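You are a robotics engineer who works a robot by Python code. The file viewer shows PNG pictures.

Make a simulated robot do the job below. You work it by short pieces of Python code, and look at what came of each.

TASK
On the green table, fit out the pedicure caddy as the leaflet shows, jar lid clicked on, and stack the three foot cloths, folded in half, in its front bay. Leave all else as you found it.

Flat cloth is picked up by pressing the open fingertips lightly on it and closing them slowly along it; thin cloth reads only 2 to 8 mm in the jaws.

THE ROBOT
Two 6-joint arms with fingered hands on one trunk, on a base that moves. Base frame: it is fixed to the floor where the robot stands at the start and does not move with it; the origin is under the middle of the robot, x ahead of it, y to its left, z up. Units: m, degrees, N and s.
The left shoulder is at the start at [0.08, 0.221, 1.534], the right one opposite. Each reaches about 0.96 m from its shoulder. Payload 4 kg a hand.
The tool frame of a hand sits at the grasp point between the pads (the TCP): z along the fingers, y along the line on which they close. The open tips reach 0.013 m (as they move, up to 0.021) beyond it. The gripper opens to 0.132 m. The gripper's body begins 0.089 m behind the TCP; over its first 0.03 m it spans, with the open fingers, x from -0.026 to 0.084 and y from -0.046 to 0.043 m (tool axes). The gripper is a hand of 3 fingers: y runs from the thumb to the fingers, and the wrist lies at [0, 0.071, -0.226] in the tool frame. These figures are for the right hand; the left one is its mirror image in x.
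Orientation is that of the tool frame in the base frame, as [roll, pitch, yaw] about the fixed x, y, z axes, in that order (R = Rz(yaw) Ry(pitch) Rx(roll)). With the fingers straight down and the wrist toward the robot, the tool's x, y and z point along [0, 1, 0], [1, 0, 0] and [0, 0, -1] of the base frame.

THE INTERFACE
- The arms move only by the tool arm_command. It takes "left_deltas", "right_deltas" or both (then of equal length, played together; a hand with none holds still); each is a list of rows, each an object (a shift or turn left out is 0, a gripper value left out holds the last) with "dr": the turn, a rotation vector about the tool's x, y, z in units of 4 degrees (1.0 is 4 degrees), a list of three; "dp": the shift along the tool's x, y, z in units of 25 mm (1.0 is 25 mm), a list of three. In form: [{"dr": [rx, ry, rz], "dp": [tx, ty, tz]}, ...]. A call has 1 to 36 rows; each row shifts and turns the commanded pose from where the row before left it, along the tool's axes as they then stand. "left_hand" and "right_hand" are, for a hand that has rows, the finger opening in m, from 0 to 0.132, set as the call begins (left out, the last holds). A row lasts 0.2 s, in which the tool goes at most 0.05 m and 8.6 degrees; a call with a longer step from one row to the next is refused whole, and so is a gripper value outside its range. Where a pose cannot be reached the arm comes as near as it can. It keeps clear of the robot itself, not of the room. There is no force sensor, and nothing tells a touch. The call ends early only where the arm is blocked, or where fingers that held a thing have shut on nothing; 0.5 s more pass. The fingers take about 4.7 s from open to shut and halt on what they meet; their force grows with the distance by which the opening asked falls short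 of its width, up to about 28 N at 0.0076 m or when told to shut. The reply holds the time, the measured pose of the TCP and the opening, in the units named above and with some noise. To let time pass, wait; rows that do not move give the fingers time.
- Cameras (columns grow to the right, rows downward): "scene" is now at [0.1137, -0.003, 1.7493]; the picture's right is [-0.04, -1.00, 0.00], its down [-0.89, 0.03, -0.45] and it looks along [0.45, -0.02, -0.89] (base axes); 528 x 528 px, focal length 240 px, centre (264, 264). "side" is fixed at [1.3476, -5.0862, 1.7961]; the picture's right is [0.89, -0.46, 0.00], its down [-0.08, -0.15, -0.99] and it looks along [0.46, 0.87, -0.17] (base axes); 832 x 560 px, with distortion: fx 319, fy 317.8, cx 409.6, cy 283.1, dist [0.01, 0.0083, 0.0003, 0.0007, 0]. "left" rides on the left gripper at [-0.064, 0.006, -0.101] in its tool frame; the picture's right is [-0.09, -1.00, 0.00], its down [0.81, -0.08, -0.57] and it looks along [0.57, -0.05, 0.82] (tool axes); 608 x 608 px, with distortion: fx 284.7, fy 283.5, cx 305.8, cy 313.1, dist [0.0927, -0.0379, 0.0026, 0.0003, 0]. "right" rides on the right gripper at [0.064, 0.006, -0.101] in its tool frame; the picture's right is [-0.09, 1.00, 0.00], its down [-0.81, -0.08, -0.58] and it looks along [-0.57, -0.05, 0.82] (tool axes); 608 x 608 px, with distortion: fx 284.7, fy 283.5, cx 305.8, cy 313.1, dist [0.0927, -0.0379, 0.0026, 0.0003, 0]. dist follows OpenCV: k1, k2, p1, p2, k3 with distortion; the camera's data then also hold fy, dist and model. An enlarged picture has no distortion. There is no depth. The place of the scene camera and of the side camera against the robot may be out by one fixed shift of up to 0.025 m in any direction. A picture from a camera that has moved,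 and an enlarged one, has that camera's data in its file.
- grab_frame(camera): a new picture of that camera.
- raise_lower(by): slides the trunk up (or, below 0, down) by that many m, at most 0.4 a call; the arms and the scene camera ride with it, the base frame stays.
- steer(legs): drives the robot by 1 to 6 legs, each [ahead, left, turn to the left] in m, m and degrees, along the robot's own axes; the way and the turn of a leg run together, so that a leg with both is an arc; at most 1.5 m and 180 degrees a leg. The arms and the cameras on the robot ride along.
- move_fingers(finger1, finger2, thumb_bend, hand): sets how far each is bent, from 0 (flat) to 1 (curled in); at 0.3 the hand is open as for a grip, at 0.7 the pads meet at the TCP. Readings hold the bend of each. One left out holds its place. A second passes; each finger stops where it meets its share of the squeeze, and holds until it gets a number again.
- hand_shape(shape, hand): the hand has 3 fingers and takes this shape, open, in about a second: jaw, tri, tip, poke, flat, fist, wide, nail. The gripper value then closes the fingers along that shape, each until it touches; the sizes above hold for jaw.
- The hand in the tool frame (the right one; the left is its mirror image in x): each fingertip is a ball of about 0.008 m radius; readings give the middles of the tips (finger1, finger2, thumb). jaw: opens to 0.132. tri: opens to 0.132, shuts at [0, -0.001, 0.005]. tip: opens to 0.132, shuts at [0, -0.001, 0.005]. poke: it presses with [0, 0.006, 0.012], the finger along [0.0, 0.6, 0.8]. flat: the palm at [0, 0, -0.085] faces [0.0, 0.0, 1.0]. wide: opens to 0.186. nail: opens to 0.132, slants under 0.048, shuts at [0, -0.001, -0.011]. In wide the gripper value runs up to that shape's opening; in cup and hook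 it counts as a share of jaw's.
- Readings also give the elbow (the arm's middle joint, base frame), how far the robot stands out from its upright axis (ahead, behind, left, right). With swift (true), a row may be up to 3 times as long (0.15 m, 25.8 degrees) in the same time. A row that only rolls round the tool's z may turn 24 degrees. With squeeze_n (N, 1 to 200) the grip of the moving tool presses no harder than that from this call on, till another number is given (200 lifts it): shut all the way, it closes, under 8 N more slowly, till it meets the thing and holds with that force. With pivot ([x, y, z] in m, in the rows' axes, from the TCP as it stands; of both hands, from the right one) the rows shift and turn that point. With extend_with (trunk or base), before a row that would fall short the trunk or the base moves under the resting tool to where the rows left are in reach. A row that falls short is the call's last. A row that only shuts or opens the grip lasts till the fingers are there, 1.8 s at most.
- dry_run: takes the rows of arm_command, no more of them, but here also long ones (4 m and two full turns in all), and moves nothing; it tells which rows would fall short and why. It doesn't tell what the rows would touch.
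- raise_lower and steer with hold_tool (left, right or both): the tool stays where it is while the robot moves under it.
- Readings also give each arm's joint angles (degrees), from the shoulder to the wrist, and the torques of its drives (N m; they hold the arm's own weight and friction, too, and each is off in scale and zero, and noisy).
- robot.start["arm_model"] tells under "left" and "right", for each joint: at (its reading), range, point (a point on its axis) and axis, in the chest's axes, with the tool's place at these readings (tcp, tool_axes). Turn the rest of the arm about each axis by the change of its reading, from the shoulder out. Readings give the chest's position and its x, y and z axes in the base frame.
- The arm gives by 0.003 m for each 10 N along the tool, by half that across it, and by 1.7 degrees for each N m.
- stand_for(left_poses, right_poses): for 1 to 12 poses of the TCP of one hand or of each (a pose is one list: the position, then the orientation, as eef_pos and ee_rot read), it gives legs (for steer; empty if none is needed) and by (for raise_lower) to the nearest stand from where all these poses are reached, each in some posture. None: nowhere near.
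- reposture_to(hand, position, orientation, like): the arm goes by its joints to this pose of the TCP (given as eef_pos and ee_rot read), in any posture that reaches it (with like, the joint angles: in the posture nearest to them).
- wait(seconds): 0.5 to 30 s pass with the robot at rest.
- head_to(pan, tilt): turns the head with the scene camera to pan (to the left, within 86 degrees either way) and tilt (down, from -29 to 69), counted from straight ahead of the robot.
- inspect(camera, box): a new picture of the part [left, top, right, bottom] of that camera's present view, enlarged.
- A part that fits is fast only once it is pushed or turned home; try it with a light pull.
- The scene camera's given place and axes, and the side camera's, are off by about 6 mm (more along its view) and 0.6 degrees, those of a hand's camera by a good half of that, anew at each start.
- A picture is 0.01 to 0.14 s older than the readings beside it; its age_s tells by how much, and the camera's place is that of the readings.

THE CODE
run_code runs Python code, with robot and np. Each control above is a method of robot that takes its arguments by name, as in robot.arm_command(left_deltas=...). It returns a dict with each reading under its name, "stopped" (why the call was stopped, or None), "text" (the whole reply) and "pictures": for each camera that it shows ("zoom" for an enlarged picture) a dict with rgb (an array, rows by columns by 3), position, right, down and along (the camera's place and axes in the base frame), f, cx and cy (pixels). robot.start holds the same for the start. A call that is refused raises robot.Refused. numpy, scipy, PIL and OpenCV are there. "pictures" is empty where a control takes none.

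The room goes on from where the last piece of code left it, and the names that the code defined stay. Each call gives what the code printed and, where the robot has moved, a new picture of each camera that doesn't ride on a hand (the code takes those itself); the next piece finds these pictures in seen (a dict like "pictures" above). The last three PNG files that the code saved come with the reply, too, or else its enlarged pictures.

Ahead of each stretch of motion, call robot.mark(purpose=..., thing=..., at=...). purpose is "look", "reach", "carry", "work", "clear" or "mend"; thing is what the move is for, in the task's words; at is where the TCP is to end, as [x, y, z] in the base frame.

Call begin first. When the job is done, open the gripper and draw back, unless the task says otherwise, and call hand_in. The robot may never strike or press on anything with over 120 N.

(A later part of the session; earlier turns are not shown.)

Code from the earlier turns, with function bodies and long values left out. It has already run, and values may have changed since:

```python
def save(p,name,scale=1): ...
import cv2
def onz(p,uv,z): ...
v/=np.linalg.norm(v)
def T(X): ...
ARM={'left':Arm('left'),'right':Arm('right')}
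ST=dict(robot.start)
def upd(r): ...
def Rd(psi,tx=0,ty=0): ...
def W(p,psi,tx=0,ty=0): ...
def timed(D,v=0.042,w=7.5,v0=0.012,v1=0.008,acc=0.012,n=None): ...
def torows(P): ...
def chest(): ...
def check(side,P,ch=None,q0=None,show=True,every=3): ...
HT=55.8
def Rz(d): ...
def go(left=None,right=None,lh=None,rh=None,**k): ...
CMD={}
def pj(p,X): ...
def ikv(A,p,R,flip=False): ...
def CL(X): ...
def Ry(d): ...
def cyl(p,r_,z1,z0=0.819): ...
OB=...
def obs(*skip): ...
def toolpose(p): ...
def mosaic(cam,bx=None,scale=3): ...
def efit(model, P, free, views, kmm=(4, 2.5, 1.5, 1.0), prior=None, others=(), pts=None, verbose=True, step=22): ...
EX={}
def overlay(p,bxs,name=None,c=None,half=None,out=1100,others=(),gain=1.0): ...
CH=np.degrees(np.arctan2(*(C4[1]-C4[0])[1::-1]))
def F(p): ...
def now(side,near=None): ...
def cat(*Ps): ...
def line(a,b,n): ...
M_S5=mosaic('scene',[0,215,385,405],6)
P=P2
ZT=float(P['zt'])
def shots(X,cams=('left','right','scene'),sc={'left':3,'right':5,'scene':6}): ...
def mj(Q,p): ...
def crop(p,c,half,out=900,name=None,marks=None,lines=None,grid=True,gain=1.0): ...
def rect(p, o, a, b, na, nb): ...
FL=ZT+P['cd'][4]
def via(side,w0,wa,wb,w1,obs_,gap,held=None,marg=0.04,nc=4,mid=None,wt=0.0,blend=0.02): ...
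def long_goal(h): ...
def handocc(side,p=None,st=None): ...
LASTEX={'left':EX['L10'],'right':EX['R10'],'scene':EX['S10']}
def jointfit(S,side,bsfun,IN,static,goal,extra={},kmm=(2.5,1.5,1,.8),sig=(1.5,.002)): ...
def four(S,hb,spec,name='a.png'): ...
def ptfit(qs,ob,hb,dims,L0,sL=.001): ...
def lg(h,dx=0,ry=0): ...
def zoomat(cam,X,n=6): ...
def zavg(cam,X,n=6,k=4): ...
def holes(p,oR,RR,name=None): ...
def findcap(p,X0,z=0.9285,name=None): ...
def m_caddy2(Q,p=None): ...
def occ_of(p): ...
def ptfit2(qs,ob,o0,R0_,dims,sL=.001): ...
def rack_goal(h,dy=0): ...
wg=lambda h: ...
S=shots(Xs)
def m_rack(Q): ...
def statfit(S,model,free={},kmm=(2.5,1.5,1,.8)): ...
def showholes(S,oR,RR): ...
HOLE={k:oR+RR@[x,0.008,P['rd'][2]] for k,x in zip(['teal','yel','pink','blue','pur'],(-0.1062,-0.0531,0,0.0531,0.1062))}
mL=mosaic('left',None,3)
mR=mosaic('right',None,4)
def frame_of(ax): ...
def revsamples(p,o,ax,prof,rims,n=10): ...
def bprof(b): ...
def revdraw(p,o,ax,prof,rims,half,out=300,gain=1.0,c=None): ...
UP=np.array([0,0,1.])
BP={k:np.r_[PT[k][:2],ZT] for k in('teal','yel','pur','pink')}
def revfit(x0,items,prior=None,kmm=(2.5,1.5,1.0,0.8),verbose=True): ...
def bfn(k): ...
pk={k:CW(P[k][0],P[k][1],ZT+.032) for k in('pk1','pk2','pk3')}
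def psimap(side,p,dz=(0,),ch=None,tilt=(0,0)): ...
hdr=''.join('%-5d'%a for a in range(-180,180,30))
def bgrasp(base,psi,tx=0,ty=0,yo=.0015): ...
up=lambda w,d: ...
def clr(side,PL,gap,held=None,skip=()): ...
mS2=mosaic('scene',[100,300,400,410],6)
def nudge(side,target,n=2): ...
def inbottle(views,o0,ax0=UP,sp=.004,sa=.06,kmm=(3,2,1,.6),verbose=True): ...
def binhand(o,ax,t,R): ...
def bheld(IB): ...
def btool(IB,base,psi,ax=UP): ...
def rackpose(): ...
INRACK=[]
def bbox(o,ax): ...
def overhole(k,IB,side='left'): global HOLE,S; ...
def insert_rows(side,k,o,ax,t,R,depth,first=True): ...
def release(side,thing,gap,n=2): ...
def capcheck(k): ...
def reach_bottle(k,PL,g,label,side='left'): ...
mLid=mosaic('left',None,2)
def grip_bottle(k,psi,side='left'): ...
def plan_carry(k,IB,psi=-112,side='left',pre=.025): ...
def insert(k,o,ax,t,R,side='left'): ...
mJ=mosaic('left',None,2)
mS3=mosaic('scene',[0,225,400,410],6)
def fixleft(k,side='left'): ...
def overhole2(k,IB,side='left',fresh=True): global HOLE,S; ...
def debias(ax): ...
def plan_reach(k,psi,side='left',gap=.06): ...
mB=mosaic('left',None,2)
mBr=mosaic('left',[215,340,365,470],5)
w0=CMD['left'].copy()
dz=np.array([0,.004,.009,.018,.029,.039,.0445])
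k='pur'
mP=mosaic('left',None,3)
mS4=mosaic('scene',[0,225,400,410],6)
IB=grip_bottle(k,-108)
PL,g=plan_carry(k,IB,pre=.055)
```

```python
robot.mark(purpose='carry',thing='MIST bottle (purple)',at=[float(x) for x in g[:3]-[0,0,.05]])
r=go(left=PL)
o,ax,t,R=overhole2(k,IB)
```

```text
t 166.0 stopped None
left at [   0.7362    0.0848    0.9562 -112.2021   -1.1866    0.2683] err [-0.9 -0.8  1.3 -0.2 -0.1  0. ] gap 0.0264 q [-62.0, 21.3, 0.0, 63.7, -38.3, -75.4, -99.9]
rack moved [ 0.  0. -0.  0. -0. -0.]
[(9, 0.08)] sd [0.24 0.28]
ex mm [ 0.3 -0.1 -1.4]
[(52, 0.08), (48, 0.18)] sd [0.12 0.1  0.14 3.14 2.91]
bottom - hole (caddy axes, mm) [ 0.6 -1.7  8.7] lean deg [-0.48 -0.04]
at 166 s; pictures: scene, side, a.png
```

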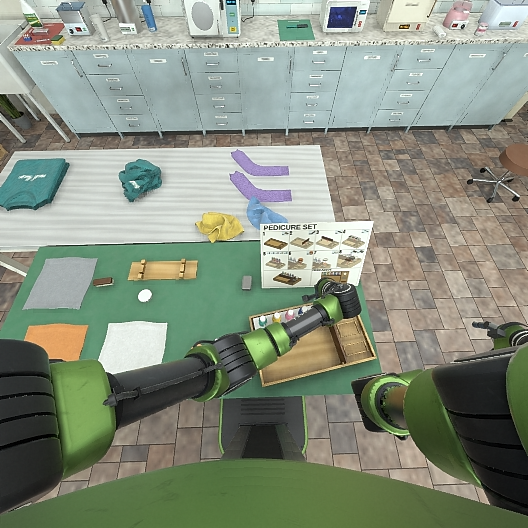

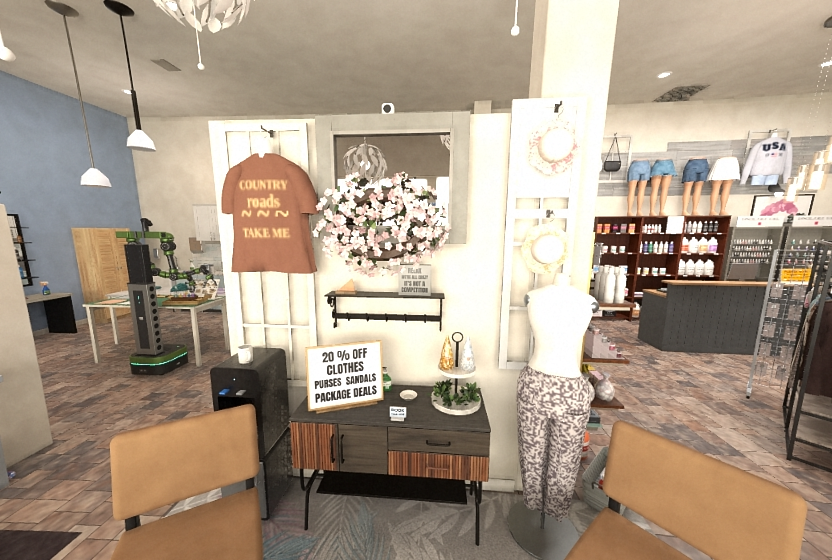

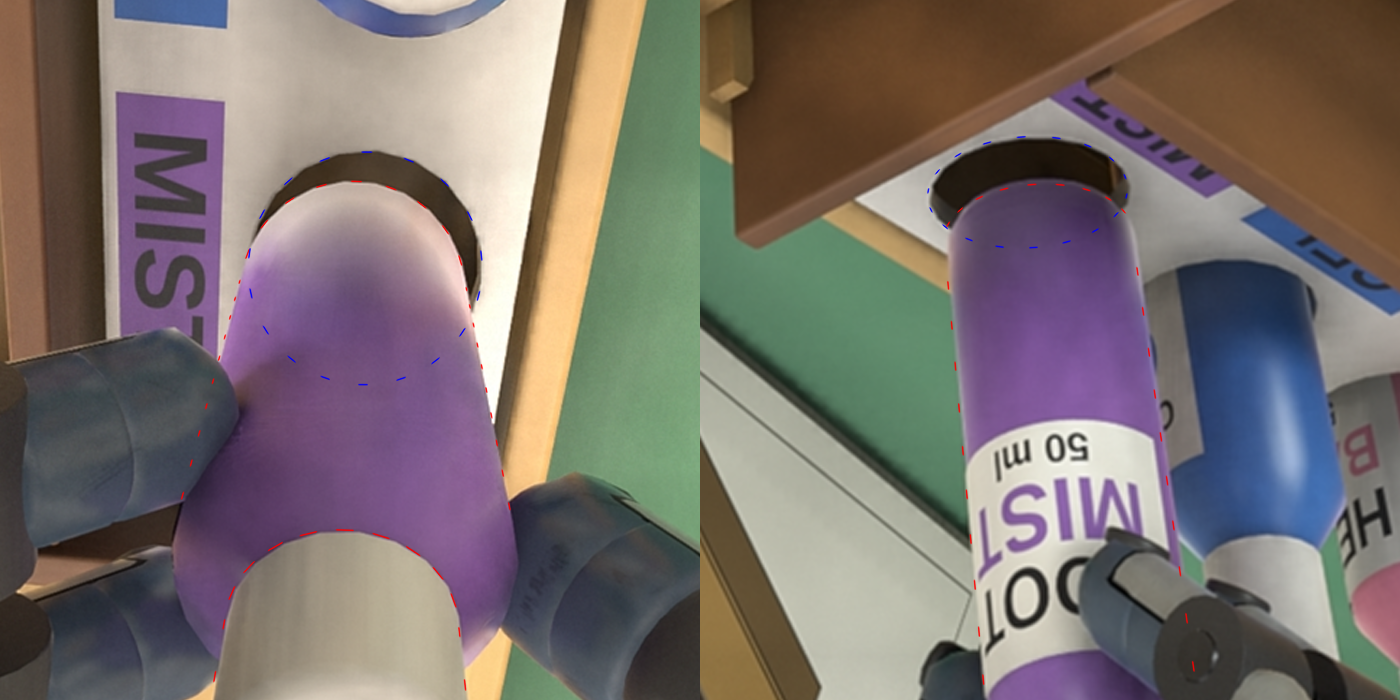

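```python
IB,w0,a,b=insert_rows('left',k,o-Rz(CH)@[.0005,0,0],debias(ax),t,R,.0418)
zz=np.array([0,.004,.008,.016,.028,.039,.0458])/.0458
PL=cat(line(w0,a,2),a+(b-a)*zz[:,None]);r=go(left=PL)
capcheck(k)
```

```text
t 168.0 stopped None
left at [   0.7366    0.0864    0.9057 -112.2021   -1.1866    0.2683] err [-0.8 -0.7  1.3 -0.2 -0.2  0.2] gap 0.0264 q [-61.8, 24.5, 0.0, 50.0, -40.6, -67.1, -93.0]
[(42, 0.08), (39, 0.23)] sd [0.32 0.29 0.17 7.55 6.81]
off hole mm [0.2 0.1] foot below plate top mm 41.8 lean [-0.3  0.3]
at 168 s; pictures: scene, side, a.png
```

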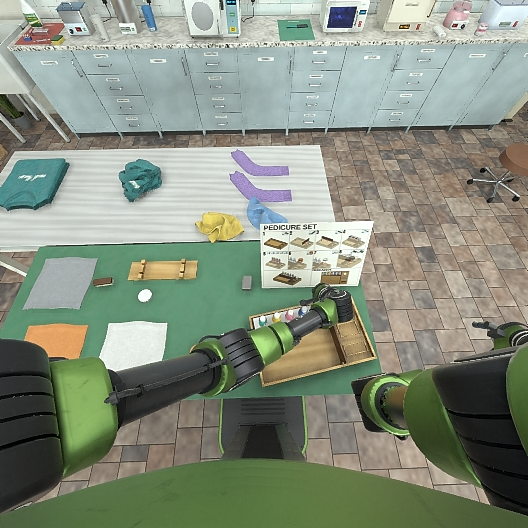

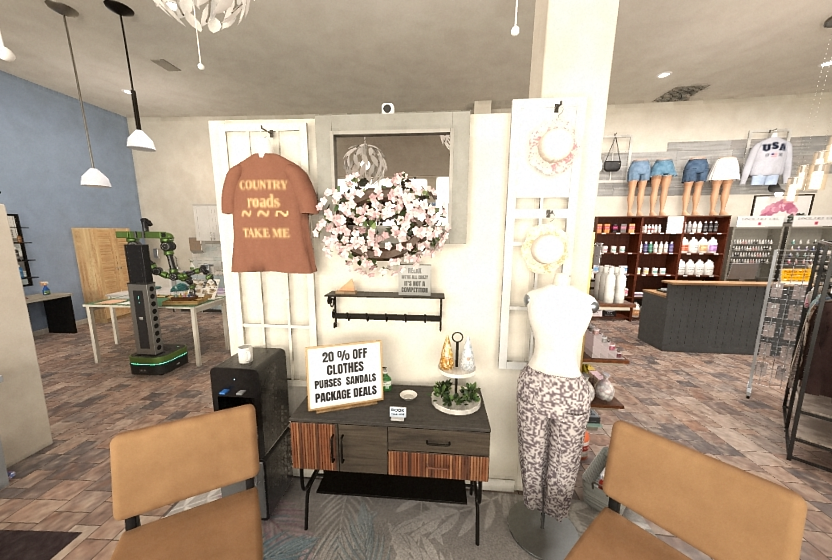

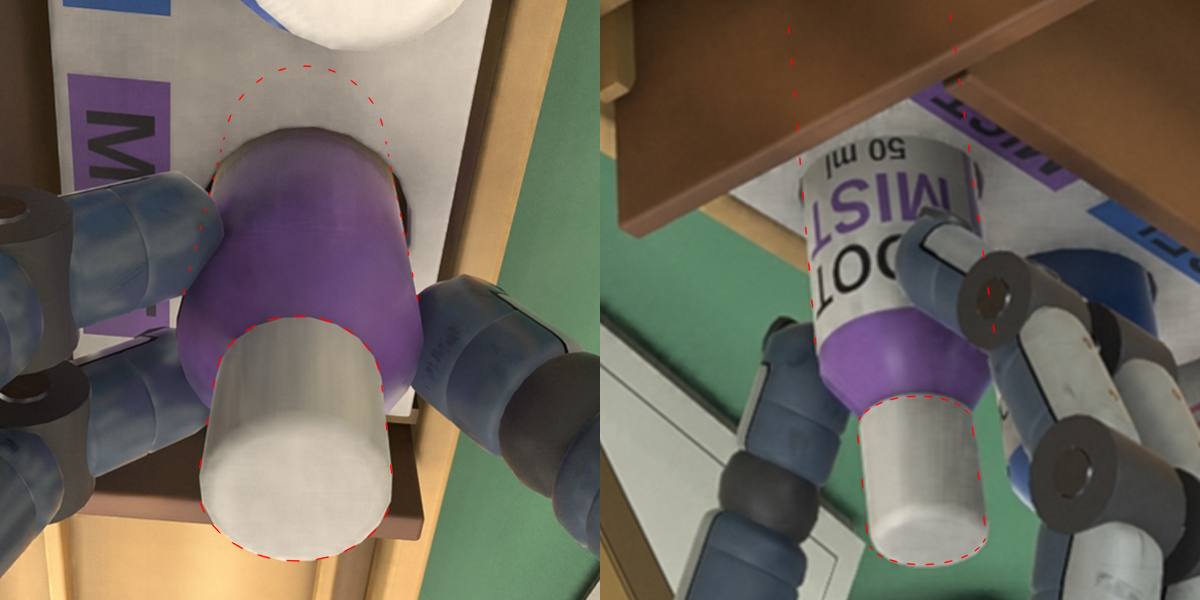

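```python
r=release('left','MIST bottle (purple)',.042)
INRACK.append(k);OB[k]=cyl(HOLE[k],.016,FL+.106)
def jprof(j):
    rb,h1,rn,H=j;return [(0,rb,h1,rb),(h1,rn,H,rn)],[(0,rb,'near'),(h1,rb,'near'),(H,rn,'all')]
def lprof(l):
    r_,H=l;return [(0,r_,H,r_)],[(0,r_,'near'),(H,r_,'far')]
JD=np.array([.028,.036,.0255,.046]);LD=np.array([.028,.012])
p=F(mS3);JP=np.r_[onz(p,np.array([888/.75,571/.75]),ZT+.046)[:2],ZT];LP=np.r_[onz(p,np.array([652/.75,315/.75]),ZT+.012)[:2],ZT]
ims=[revdraw(F(m),JP,UP,*jprof(JD),.045,500) for m in(mS3,mL,mJ)]+[revdraw(F(m),LP,UP,*lprof(LD),.045,500) for m in(mS3,mLid,mR)]
save(np.vstack([np.hstack(ims[:3]),np.hstack(ims[3:])]),'a.png')
```

```text
t 169.4 stopped None
left at [   0.7363    0.0864    0.9056 -112.2021   -1.1866    0.2683] err [-1.1 -0.7  1.2 -0.2 -0.2  0.2] gap 0.042 q [-61.8, 24.5, 0.0, 50.0, -40.6, -67.1, -93.0]
at 169 s; pictures: scene, side, a.png
```

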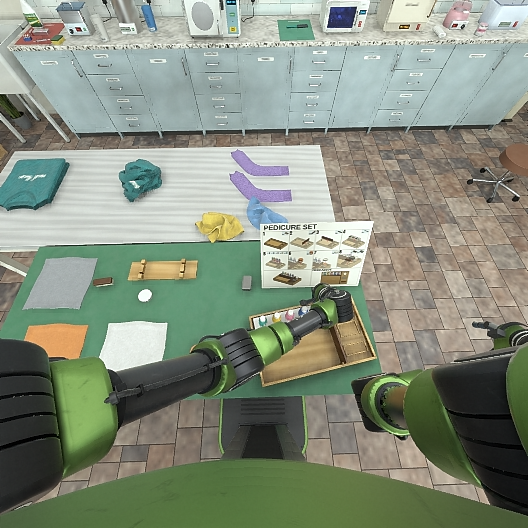

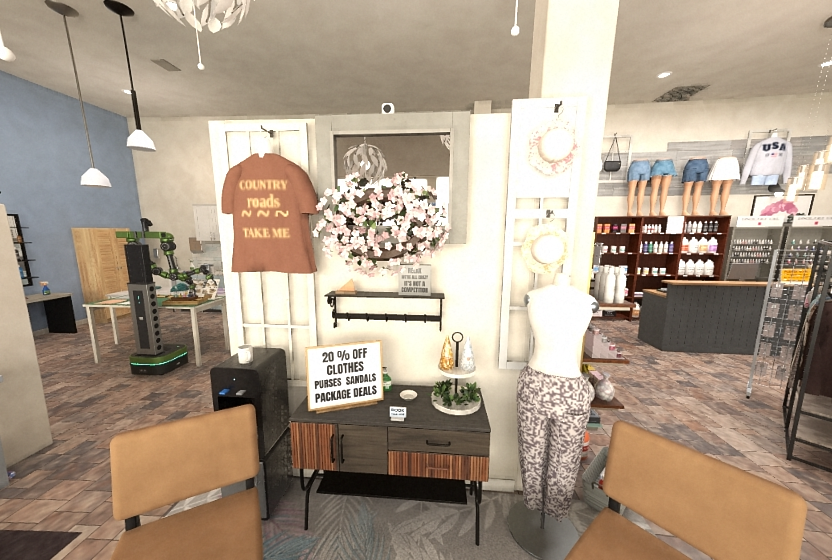

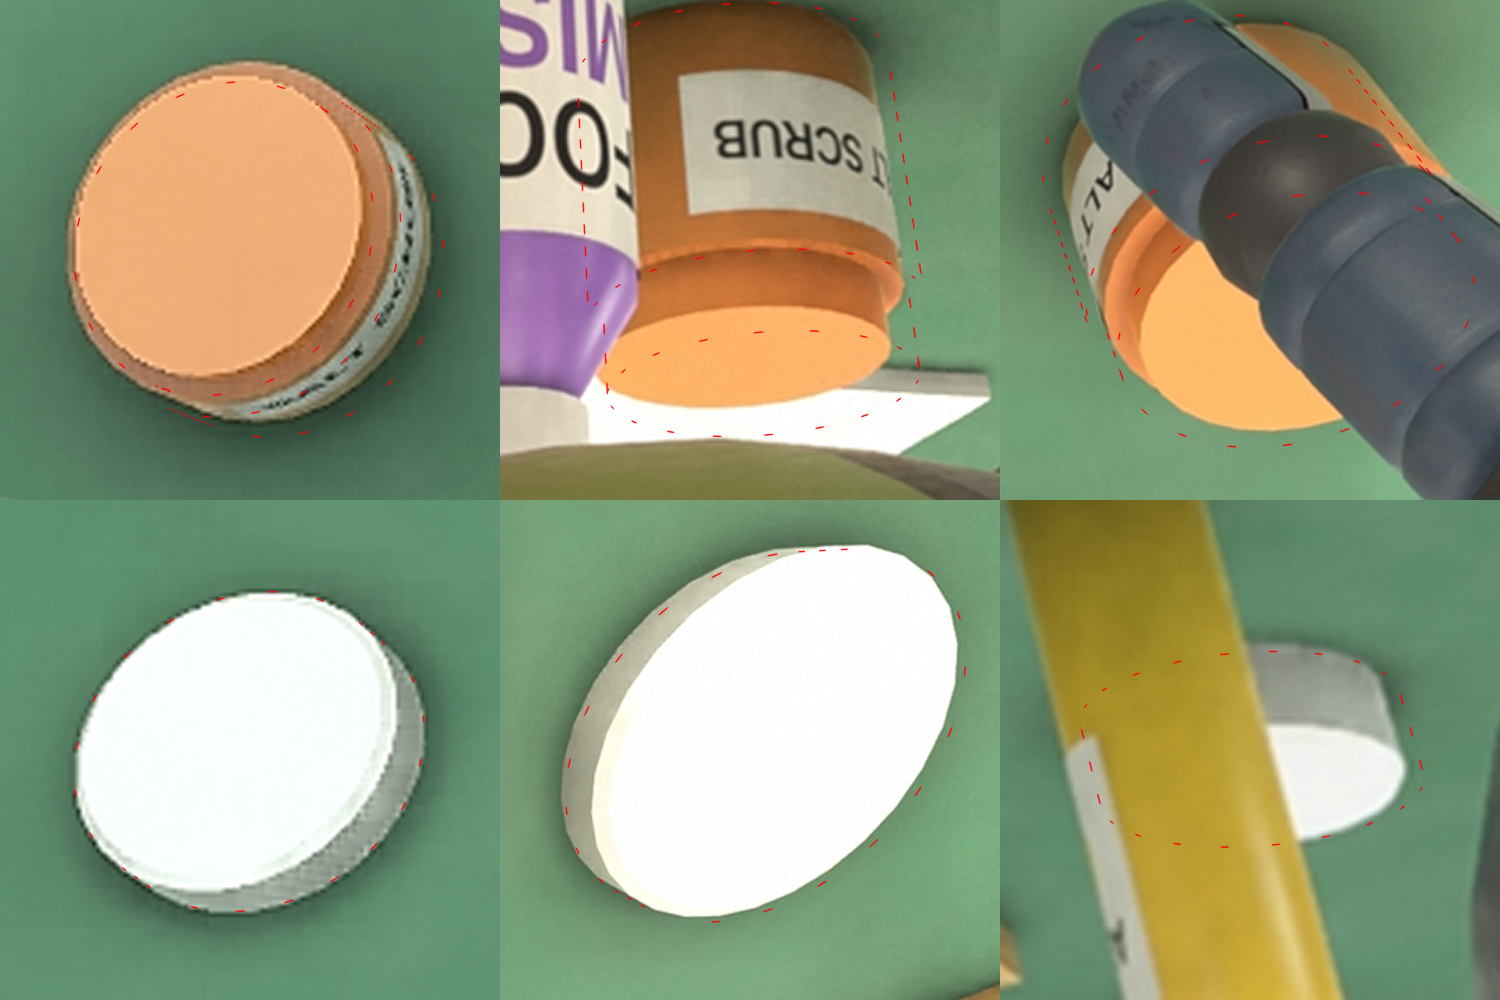

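```python
p=F(mS3);JP=np.r_[onz(p,np.array([887.5/.75,569.5/.75]),ZT+.043)[:2],ZT];JD=np.array([.0275,.035,.0245,.043])
x=revfit(np.r_[JD,JP[:2]],[(m,lambda x:(np.r_[x[4:6],ZT],UP,*jprof(x[:4]))) for m in(mS3,mS2,M_S5,mL)],prior=np.r_[[.003]*6],kmm=(2,1.5,1,.7))
JD=x[:4];JP[:2]=x[4:];print('jar',JD.round(4),JP.round(4),T(JP))
x=revfit(np.r_[LD,LP[:2]],[(m,lambda x:(np.r_[x[2:4],ZT],UP,*lprof(x[:2]))) for m in(mS3,mLid)],prior=np.r_[[.003]*4],kmm=(2,1.5,1,.7))
LD=x[:2];LP[:2]=x[2:];print('lid',LD.round(4),LP.round(4),T(LP))
ims=[revdraw(F(m),JP,UP,*jprof(JD),.045,500) for m in(mS3,mL,mJ)]+[revdraw(F(m),LP,UP,*lprof(LD),.045,500) for m in(mS3,mLid,mR)]
save(np.vstack([np.hstack(ims[:3]),np.hstack(ims[3:])]),'a.png')
# pumice and brush as boxes
def obox(c,hd,L_,W_,z0,z1): return (np.array([c[0],c[1],ZT+(z0+z1)/2]),np.array([L_/2,W_/2,(z1-z0)/2]),Rz(hd))
PUP=np.r_[onz(p,np.array([1112/.75,257/.75]),ZT+.022)[:2],ZT];BRP=np.r_[onz(p,np.array([463/.75,251/.75]),ZT+.028)[:2],ZT]
P['pu']=np.array([*PUP[:2],HT,.064,.038,.022]);P['br']=np.array([*BRP[:2],HT-86,.074,.026,.028,.069,.021,.014])
m_pu=lambda Q,p=None:[obox(Q['pu'][:2],Q['pu'][2],Q['pu'][3],Q['pu'][4],0,Q['pu'][5])]
m_br=lambda Q,p=None:[obox(Q['br'][:2],Q['br'][2],Q['br'][3],Q['br'][4],Q['br'][8],Q['br'][5]),obox(Q['br'][:2],Q['br'][2],Q['br'][6],Q['br'][7],0,Q['br'][8])]
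def ov(m,bx,c,h,out=500):
    q=F(m);q=crop(q,pj(q,c),h*q['f']/((c-q['position'])@q['along']),out);q['st']={};q.pop('tips',None);return overlay(q,bx)
ims=[ov(m,m_pu(P),PUP+[0,0,.01],.055) for m in(mS3,mJ,mL)]+[ov(m,m_br(P),BRP+[0,0,.015],.055) for m in(mS3,mBr,mB)]
save(np.vstack([np.hstack(ims[:3]),np.hstack(ims[3:])]),'b.png')
```

```text
[(62, 0.14), (61, 0.1), (61, 0.2), (50, 0.18)] sd [0.08 0.25 0.09 0.15 0.09 0.11]
jar [0.0279 0.0351 0.0242 0.0419] [0.2755 0.2131 0.8222] [0.1665 0.7006]
[(24, 0.64), (24, 0.07)] sd [0.2  0.74 0.17 0.39]
lid [0.0278 0.0115] [0.1931 0.5491 0.8222] [0.3981 0.9576]
at 169 s; pictures: a.png, b.png
```

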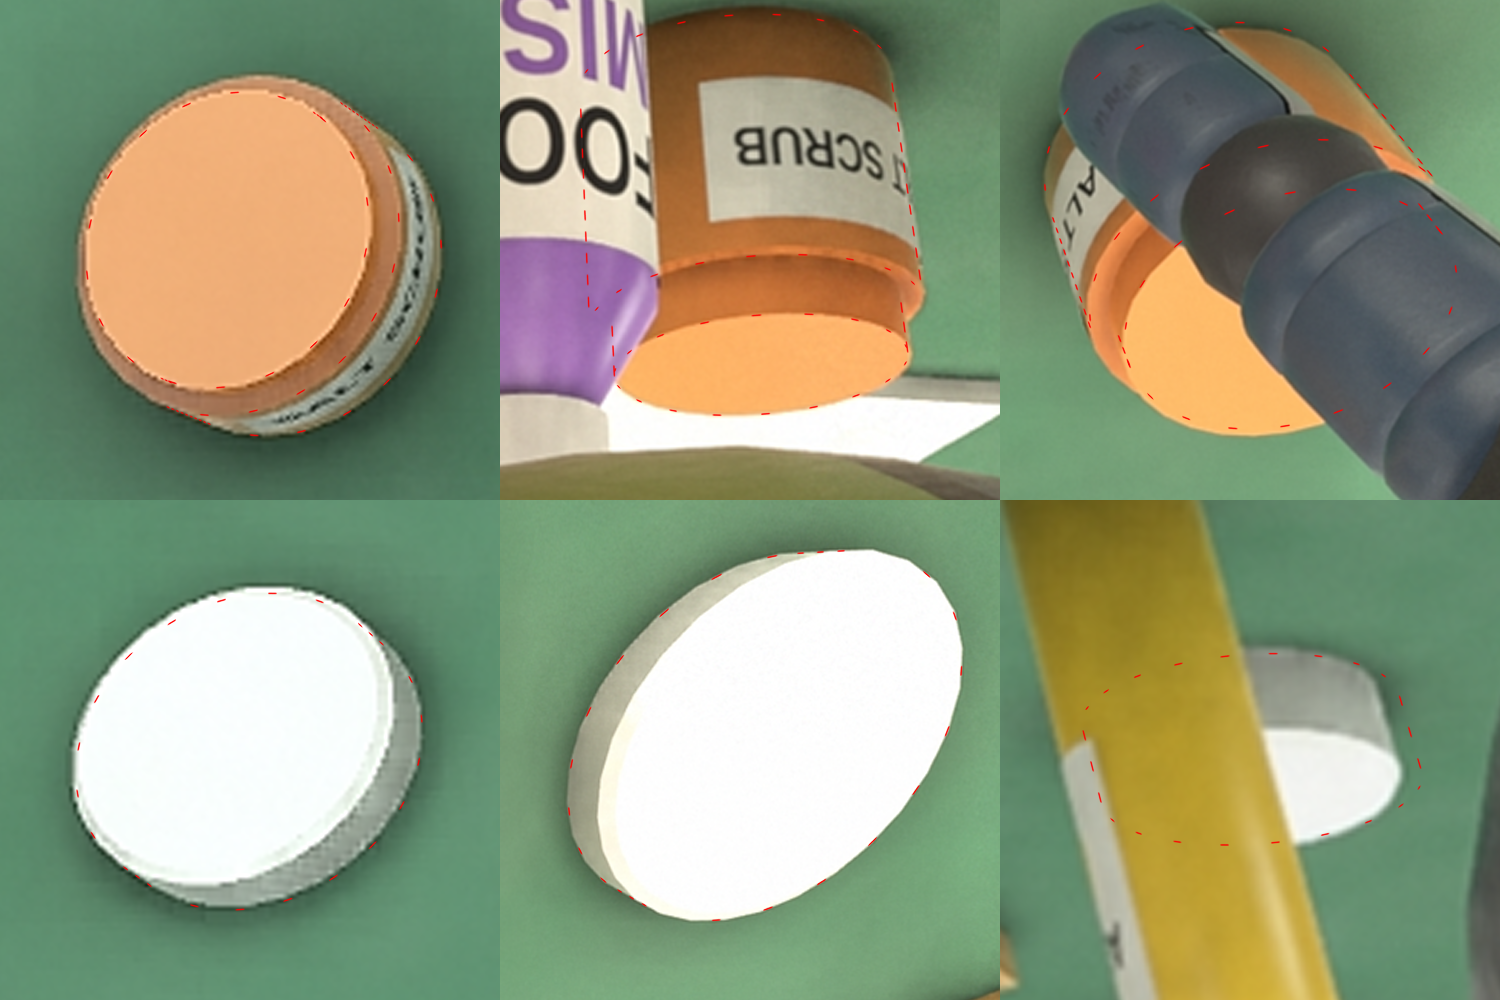

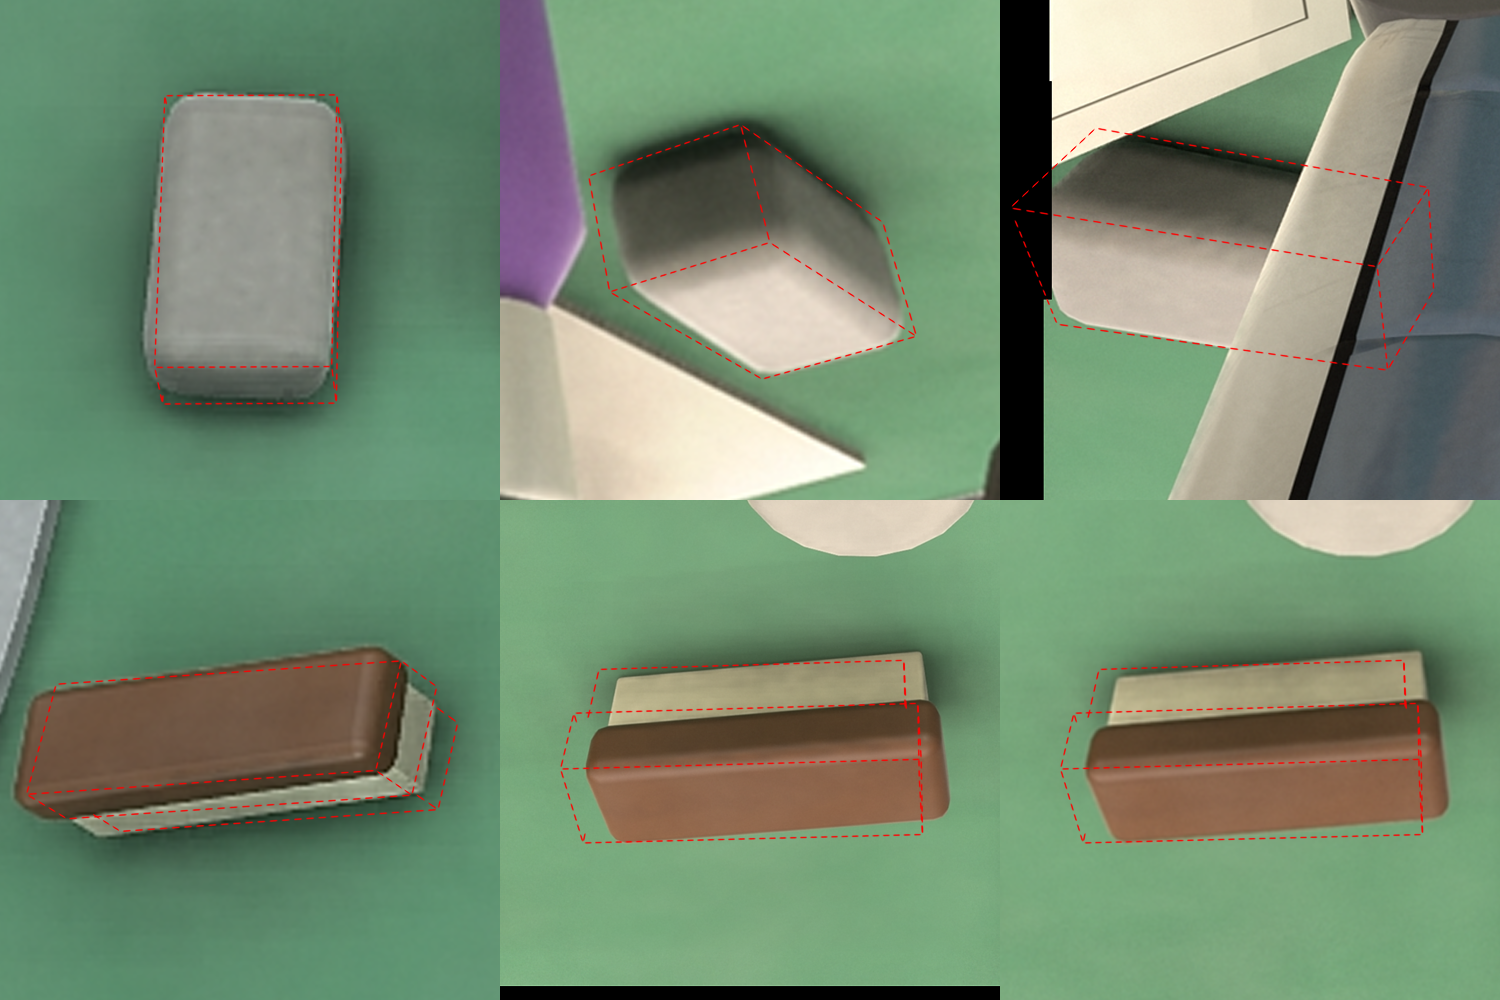

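```python
t,R=toolpose(S['left']);w=now('left');t=w[:3];R=Rd(*w[3:])
Xs=[t+R@[x,y,z] for x in(-.03,.03) for y in(-.08,.08) for z in(-.11,.02)]
SF=shots(Xs,('left','right'))
for c in SF:EX[SF[c]['tag']]=LASTEX[c]
# right view rectified on the plane of the thumb (x=0) and of the near finger (x=+0.012) of the left tool
s=.0002;ims=[]
for x_ in(0.0,0.012):
    im=rect(F(SF['right']),t+LASTEX['left'][3:]+R@[x_,-.08,-.11],R[:,1]*s,R[:,2]*s,800,700).copy()
    for a in np.arange(-.08,.081,.01): cv2.line(im,(int(round((a+.08)/s)),0),(int(round((a+.08)/s)),700),(255,255,0) if abs(a)<1e-6 else (255,0,0),1)
    for a in np.arange(-.11,.031,.01): cv2.line(im,(0,int(round((a+.11)/s))),(800,int(round((a+.11)/s))),(255,255,0) if abs(a)<1e-6 else (255,0,0),1)
    ims.append(im)
save(np.hstack(ims),'a.png');print(ST['left_fingertips'],{k:v_ for k,v_ in ST.items() if 'bend' in k})
im=rect(F(SF['left']),t+LASTEX['left'][3:]+R@[-.012,-.08,-.11],R[:,1]*s,R[:,2]*s,800,700).copy()
for a in np.arange(-.08,.081,.01): cv2.line(im,(int(round((a+.08)/s)),0),(int(round((a+.08)/s)),700),(255,255,0) if abs(a)<1e-6 else (255,0,0),1)
for a in np.arange(-.11,.031,.01): cv2.line(im,(0,int(round((a+.11)/s))),(800,int(round((a+.11)/s))),(255,255,0) if abs(a)<1e-6 else (255,0,0),1)
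save(im,'b.png')
```

```text
[[-0.0117, 0.0293, 0.0046], [0.0116, 0.0294, 0.0053], [0.0003, -0.03, 0.0036]] {'left_bend': [0.57, 0.58, 0.57], 'right_bend': [0.3, 0.3, 0.3]}
at 169 s; pictures: a.png, b.png
```

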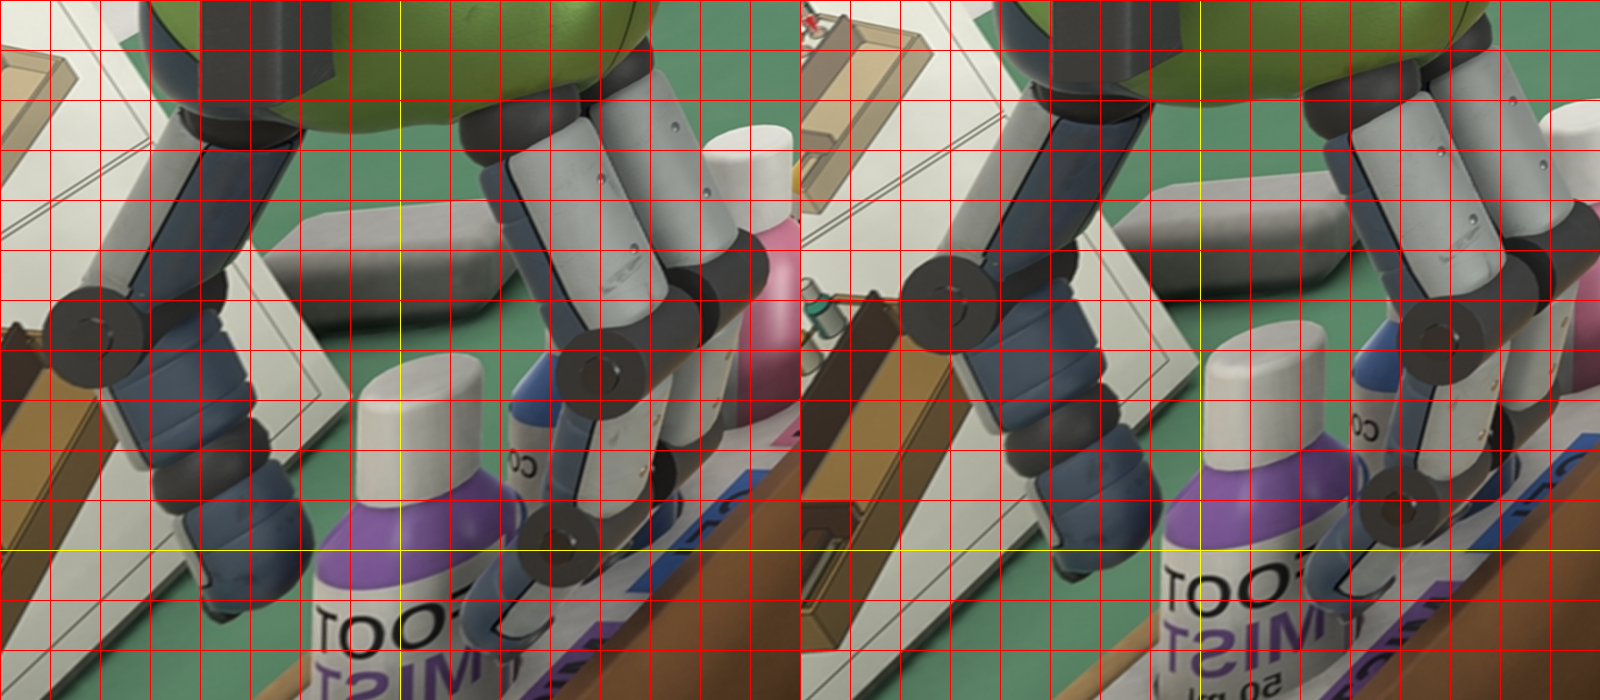

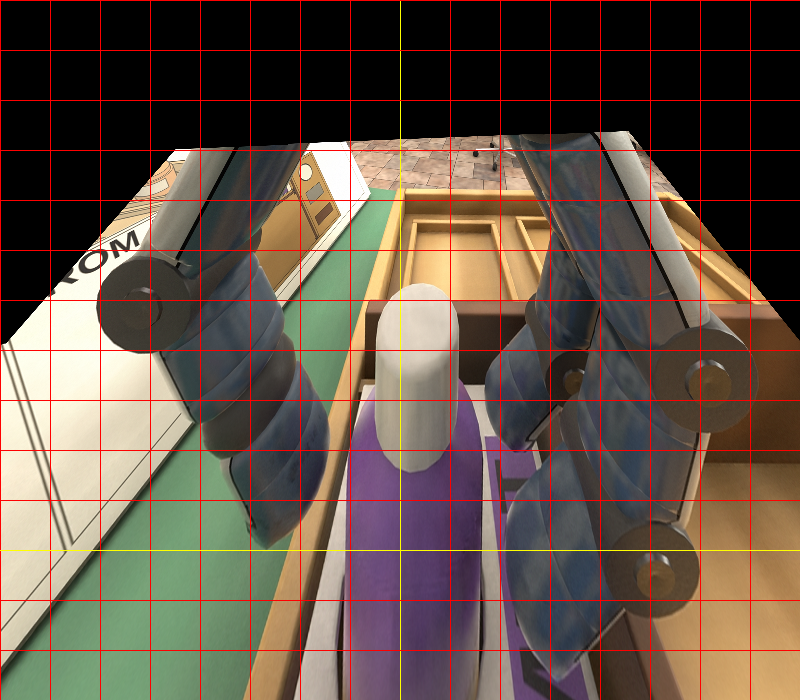

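```python
c0,C0=chest();print(c0)
for dz in(-.08,-.14,-.2):
    ch=(c0+[0,0,dz],C0);print(('dz %.2f'%dz).ljust(12),hdr)
    for k_,p in(('jar',JP+[0,0,.03]),('lid',LP+[0,0,.012]),('pum',PUP+[0,0,.02]),('brush',BRP+[0,0,.025])): print(k_.ljust(12),psimap('left',p,(0,.06),ch))
    for k_ in pk: print(k_.ljust(12),psimap('left',pk[k_]+[0,0,.02],(0,.06),ch))
    print('R park'.ljust(12),psimap('right',CMD['right'][:3],(0,),ch))
print(T(CMD['right'][:3]),CL(CMD['right'][:3]))
```

```text
[ 0.345  -0.1167  1.5871]
dz -0.08     -180 -150 -120 -90  -60  -30  0    30   60   90   120  150  
jar          7766666664..4666666677764321..........................123467
lid          678999999998630..25899999999976543211.................012345
pum          99853...2589999999987654321...................11234678999999
brush        ............................................................
pk1          .24654321..........................................12345641.
pk2          25798765321....................................13456788630..
pk3          58999765421.................................124567899853...2
R park       24577654321..................................12345677542....
dz -0.14     -180 -150 -120 -90  -60  -30  0    30   60   90   120  150  
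jar          3333332222..22223333333321..............................1234
lid          35678999999752...14699999987654320........................12
pum          99742...2469999998754321.........................12345689999
brush        ........01344552...3554321..................................
pk1          .1368999976532...............................02356899998530.
pk2          1468999999875421..........................235679999999752...
pk3          4699998888765431.......................12456789999999742...2
R park       134433210......................................012334431....
dz -0.20     -180 -150 -120 -90  -60  -30  0    30   60   90   120  150  
jar          ......................00..................................00
lid          12346789998642...135799987654310............................
pum          98641...13579987654321.............................123456789
brush        ....134678999642...247999876431.............................
pk1          .035799999876654320......................12345678999999742..
pk2          13579999987654321.......................01234567899998642...
pk3          357999887654321.........................1234567899998641...1
R park       02110..............................................01120....
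[ 0.1485 -0.1568] [ 0.6212 -0.0325  1.073 ]
at 169 s; pictures: none, as the robot has not moved
```

```python
P['br']=np.array([*(BRP[:2]+v[:2]*.005),HT-84.5,.076,.028,.028,.069,.023,.014])
Q=efit(m_br,P,['br'],[mS3,mBr,mB],kmm=(3,2,1.5,1),prior={'br':(P['br'],np.r_[.004,.004,3,.0005,.0005,.002,.002,.002,.002])},step=10);P['br']=Q['br']
P['pu'][3:]=[.066,.040,.022]
Q=efit(m_pu,P,['pu'],[mS3,M_S5,mJ],kmm=(2,1.5,1),prior={'pu':(P['pu'],np.r_[.004,.004,3,.001,.001,.002])},step=10);P['pu']=Q['pu']
PUP[:2]=P['pu'][:2];BRP[:2]=P['br'][:2]
ims=[ov(m,m_pu(P),PUP+[0,0,.01],.055) for m in(mS3,mJ,mL)]+[ov(m,m_br(P),BRP+[0,0,.015],.055) for m in(mS3,mBr,mB)]
save(np.vstack([np.hstack(ims[:3]),np.hstack(ims[3:])]),'b.png')
def mg(side,p,R,ch,dzs=(0,.06)):
    c,C=ch;return min(ikv(ARM[side],(C.T@(p+[0,0,d]-c))[None],C.T@R)[1].min() for d in dzs)
for dz in(-.09,-.11,-.13,-.15,-.17,-.19):
    ch=(c0+[0,0,dz],C0);pp=P['pu'][2]-90;pb=P['br'][2]-90
    print(dz,'jar %.0f'%mg('left',JP+[0,0,.033],Rd(-95),ch),'lid %.0f'%mg('left',LP+[0,0,.012],Rd(-50),ch),'pk1',[round(mg('left',pk['pk1']+[0,0,.033],Rd(a),ch,(0,.08))) for a in(-112,-125,-135)],
     'pum',[round(mg('left',PUP+[0,0,.021],Rd(pp)@Ry(a),ch,(0,.03))) for a in(-6,0,6)],'pk2',[round(mg('left',pk['pk2']+[0,0,.021],Rd(-112)@Ry(a),ch)) for a in(-6,0,6)],
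     'brush %.0f'%mg('left',BRP+[0,0,.026],Rd(pb),ch,(0,.04)),'pk3 %.0f'%mg('left',pk['pk3']+[0,0,.026],Rd(68),ch,(0,.05)))
```

```text
n/median mm per view: [(38, 0.29), (168, 0.12), (68, 0.2)]
  br [  0.0694   0.7103 -25.4463   0.0753   0.0256   0.0245   0.0705   0.0234   0.0126] +- [0.0002 0.0003 0.1938 0.0002 0.0002 0.0002 0.0004 0.001  0.0003]
n/median mm per view: [(26, 0.14), (27, 0.21), (12, 0.7)]
  pu [ 0.5822  0.3491 53.0431  0.0647  0.0405  0.0223] +- [0.0002 0.0003 0.4385 0.0004 0.0003 0.0004]
-0.09 jar 17 lid 42 pk1 [0, 9, 15] pum [10, 12, 15] pk2 [-12, 2, 15] brush -11 pk3 -1
-0.11 jar 13 lid 40 pk1 [8, 17, 23] pum [7, 9, 12] pk2 [-5, 10, 23] brush -3 pk3 6
-0.13 jar 10 lid 39 pk1 [15, 24, 30] pum [4, 7, 9] pk2 [3, 17, 28] brush 5 pk3 13
-0.15 jar 6 lid 37 pk1 [21, 31, 36] pum [2, 4, 7] pk2 [9, 23, 25] brush 12 pk3 15
-0.17 jar 3 lid 35 pk1 [23, 29, 33] pum [-1, 1, 4] pk2 [16, 21, 23] brush 19 pk3 12
-0.19 jar -0 lid 34 pk1 [20, 26, 31] pum [-3, -1, 2] pk2 [16, 18, 21] brush 26 pk3 10
at 169 s; pictures: b.png
```

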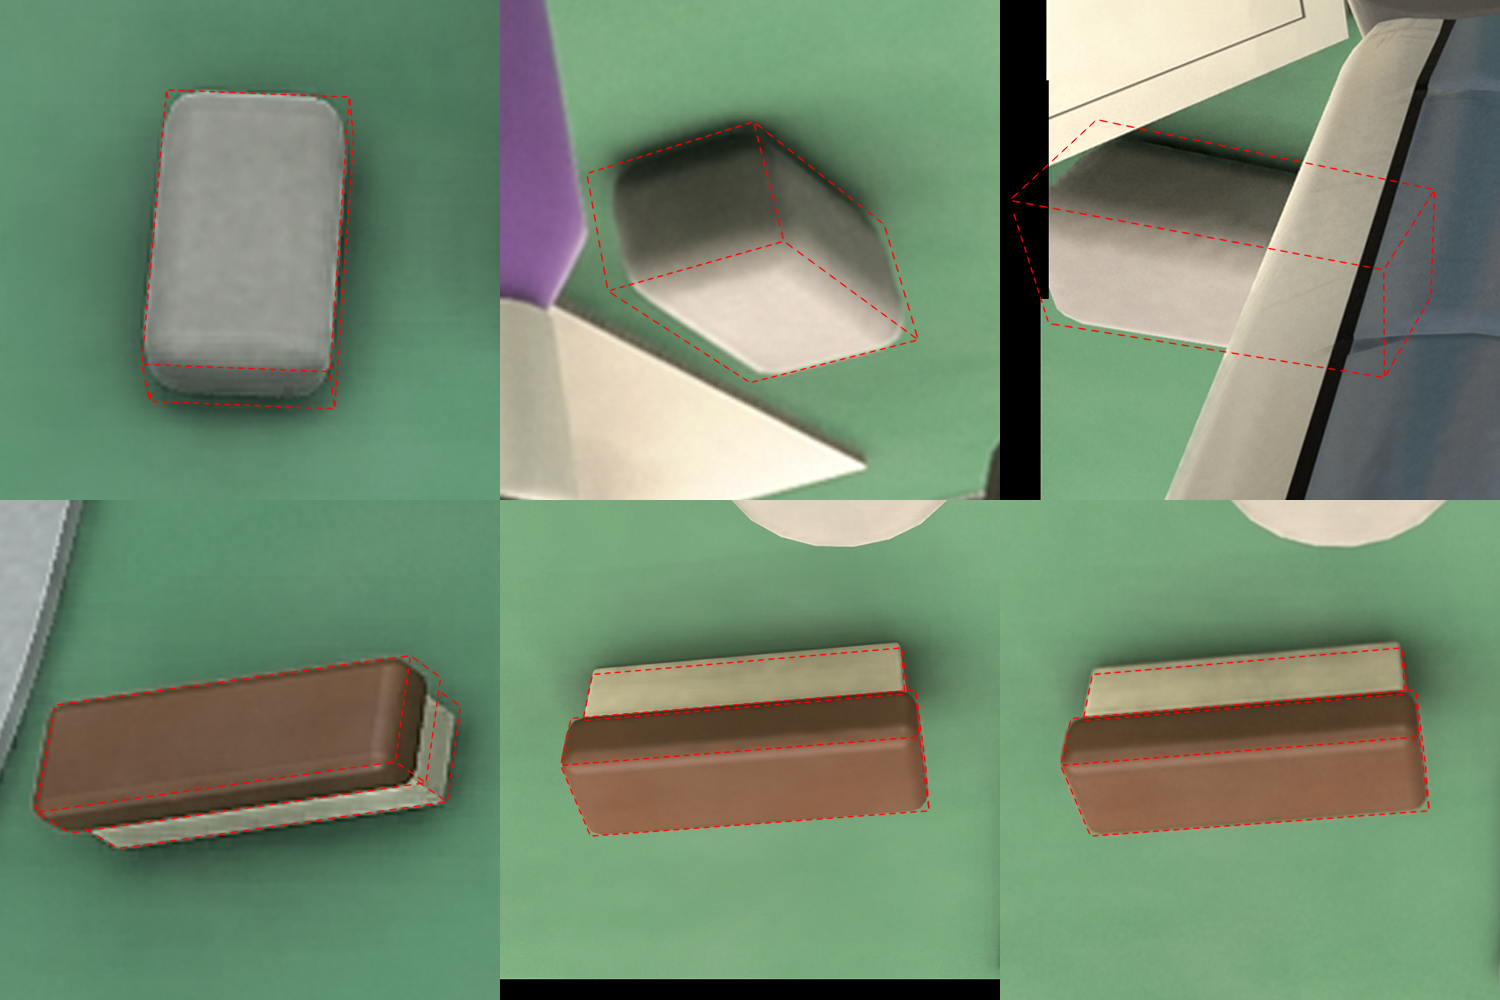

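```python
OB['jar']=cyl(JP,.028,ZT+.042);OB['lid']=cyl(LP,.028,ZT+.012);OB['pum']=m_pu(P)[0];OB['brush']=obox(P['br'][:2],P['br'][2],.076,.026,0,.025)
JH=.028
def rgrasp(base,h,psi,yo=.0005,tx=0,ty=0):
    R=Rd(psi,tx,ty);return W(base+[0,0,h]-R@[0,yo,.0048],psi,tx,ty)
gJ=rgrasp(JP,JH,-95);w0=CMD['left'].copy();hi=up(gJ,.14+.012)
D=via('left',w0,up(w0,.06),hi,hi+[0,0,-1e-4,0,0,0],obs(),0.085,marg=.04,wt=.1)
PL=timed(D,v=.045);Qs=check('left',PL);clr('left',PL,.06)
```

```text
q [ -61.   22.   64.  -38.  -76. -101.] margin [ 46.  88.  52. 126.  39.  71.]
q [  -9.  -45.  131.  -28.  -56. -133.] margin [ 98.  21.  16. 136.  59.  39.]
clear [0.028 0.045 0.054 0.058 0.056 0.052 0.047 0.042 0.04  0.053 0.076 0.102 0.127 0.124 0.125 0.127] max tilt 1 len 0.52
0 [   0.737    0.087    0.904 -112.      -1.036    0.11 ] [-61.  25.  48. -41. -66. -92.] elbow [0.4  0.05 1.27] 
3 [   0.719    0.097    0.986 -111.834   -0.624    0.24 ] [ -61.   18.   74.  -38.  -80. -105.] elbow [0.35 0.06 1.24] 
6 [   0.612    0.172    1.003 -110.949   -0.694    0.802] [ -51.    1.   98.  -35.  -81. -117.] elbow [0.25 0.07 1.21] 
9 [   0.49     0.226    0.987 -108.027   -0.198   -0.383] [ -38.  -15.  111.  -32.  -72. -123.] elbow [0.14 0.05 1.22] 
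12 [   0.362    0.234    0.995 -101.374   -0.615   -0.099] [ -22.  -32.  124.  -29.  -64. -129.] elbow [ 0.06 -0.03  1.25] 
15 [  0.286   0.218   1.006 -95.88   -0.271   0.101] [ -11.  -43.  130.  -28.  -57. -133.] elbow [ 0.04 -0.1   1.29] 
16 [  0.276   0.214   1.007 -95.      0.     -0.   ] [  -9.  -45.  131.  -28.  -56. -133.] elbow [ 0.04 -0.11  1.29] 
left rows 16 worst margin(deg,row,joint) (np.float64(16.4), 16, 2) err 0.0000 max dq 12.0 min elbow z 1.21
clear {'hand:caddy': (0.019, 0), 'hand:long': (0.003, 0), 'hand:rack': (0.016, 0), 'hand:short': (0.022, 0), 'hand:blue': (0.021, 0), 'hand:pur': (0.002, 0)}
at 169 s; pictures: none, as the robot has not moved
```

```python
d=robot.dry_run(left_deltas=torows(PL));print(d['text'][:200])
assert 'every row is in reach' in d['text']
robot.mark(purpose='reach',thing='jar',at=[float(x) for x in gJ[:3]])
r=go(left=PL,lh=.088)
wl=now('left');print((wl-hi).round(4))
assert np.abs((wl-hi)[:2]).max()<.005
r=upd(robot.raise_lower(by=-.14));print(r['t'],r['stopped'],r['chest position'])
for s_ in('left','right'):
    CMD[s_]=CMD[s_]+[0,0,-.14,0,0,0];print(s_,(now(s_)-CMD[s_]).round(4))
z=mosaic('left',[100,100,520,540],3);z['tag']='x'
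x=revfit(np.r_[JD,JP[:2]],[(z,lambda x:(np.r_[x[4:6],ZT],UP,*jprof(x[:4])))],prior=np.r_[.0005,.001,.0005,.001,.004,.004],kmm=(4,3,2,1,.6))
print(x.round(4),((x[4:]-JP[:2])*1e3).round(1));save(revdraw(F(z),np.r_[x[4:],ZT],UP,*jprof(x[:4]),.06,800),'a.png')
```

```text
every row is in reach
left fingertips at the last pose, as now bent (base frame): [[0.26, 0.187, 1.002], [0.284, 0.185, 1.002], [0.277, 0.244, 1.003]]
t 173.9 stopped None
left at [  0.2741   0.2144   1.0069 -95.2999   0.0903  -0.1088] err [-1.5  0.8 -0.  -0.3  0.1 -0.1] gap 0.0867 q [-8.8, -45.4, 0.0, 130.9, -28.1, -54.9, -133.1]
[-0.0007  0.0005 -0.0001 -0.336   0.0251 -0.087 ]
176.1 None [0.3425, -0.1169, 1.4471]
left [-0.0001  0.0009  0.0007 -0.3705  0.0359 -0.133 ]
right [-0.0009 -0.0019  0.0015 -0.0044  0.0076 -0.0681]
[(62, 0.03)] sd [0.21 0.77 0.17 0.63 0.37 0.09]
[0.0282 0.0347 0.0246 0.0422 0.2765 0.2129] [ 0.9 -0.2]
at 176 s; pictures: scene, side, a.png
```

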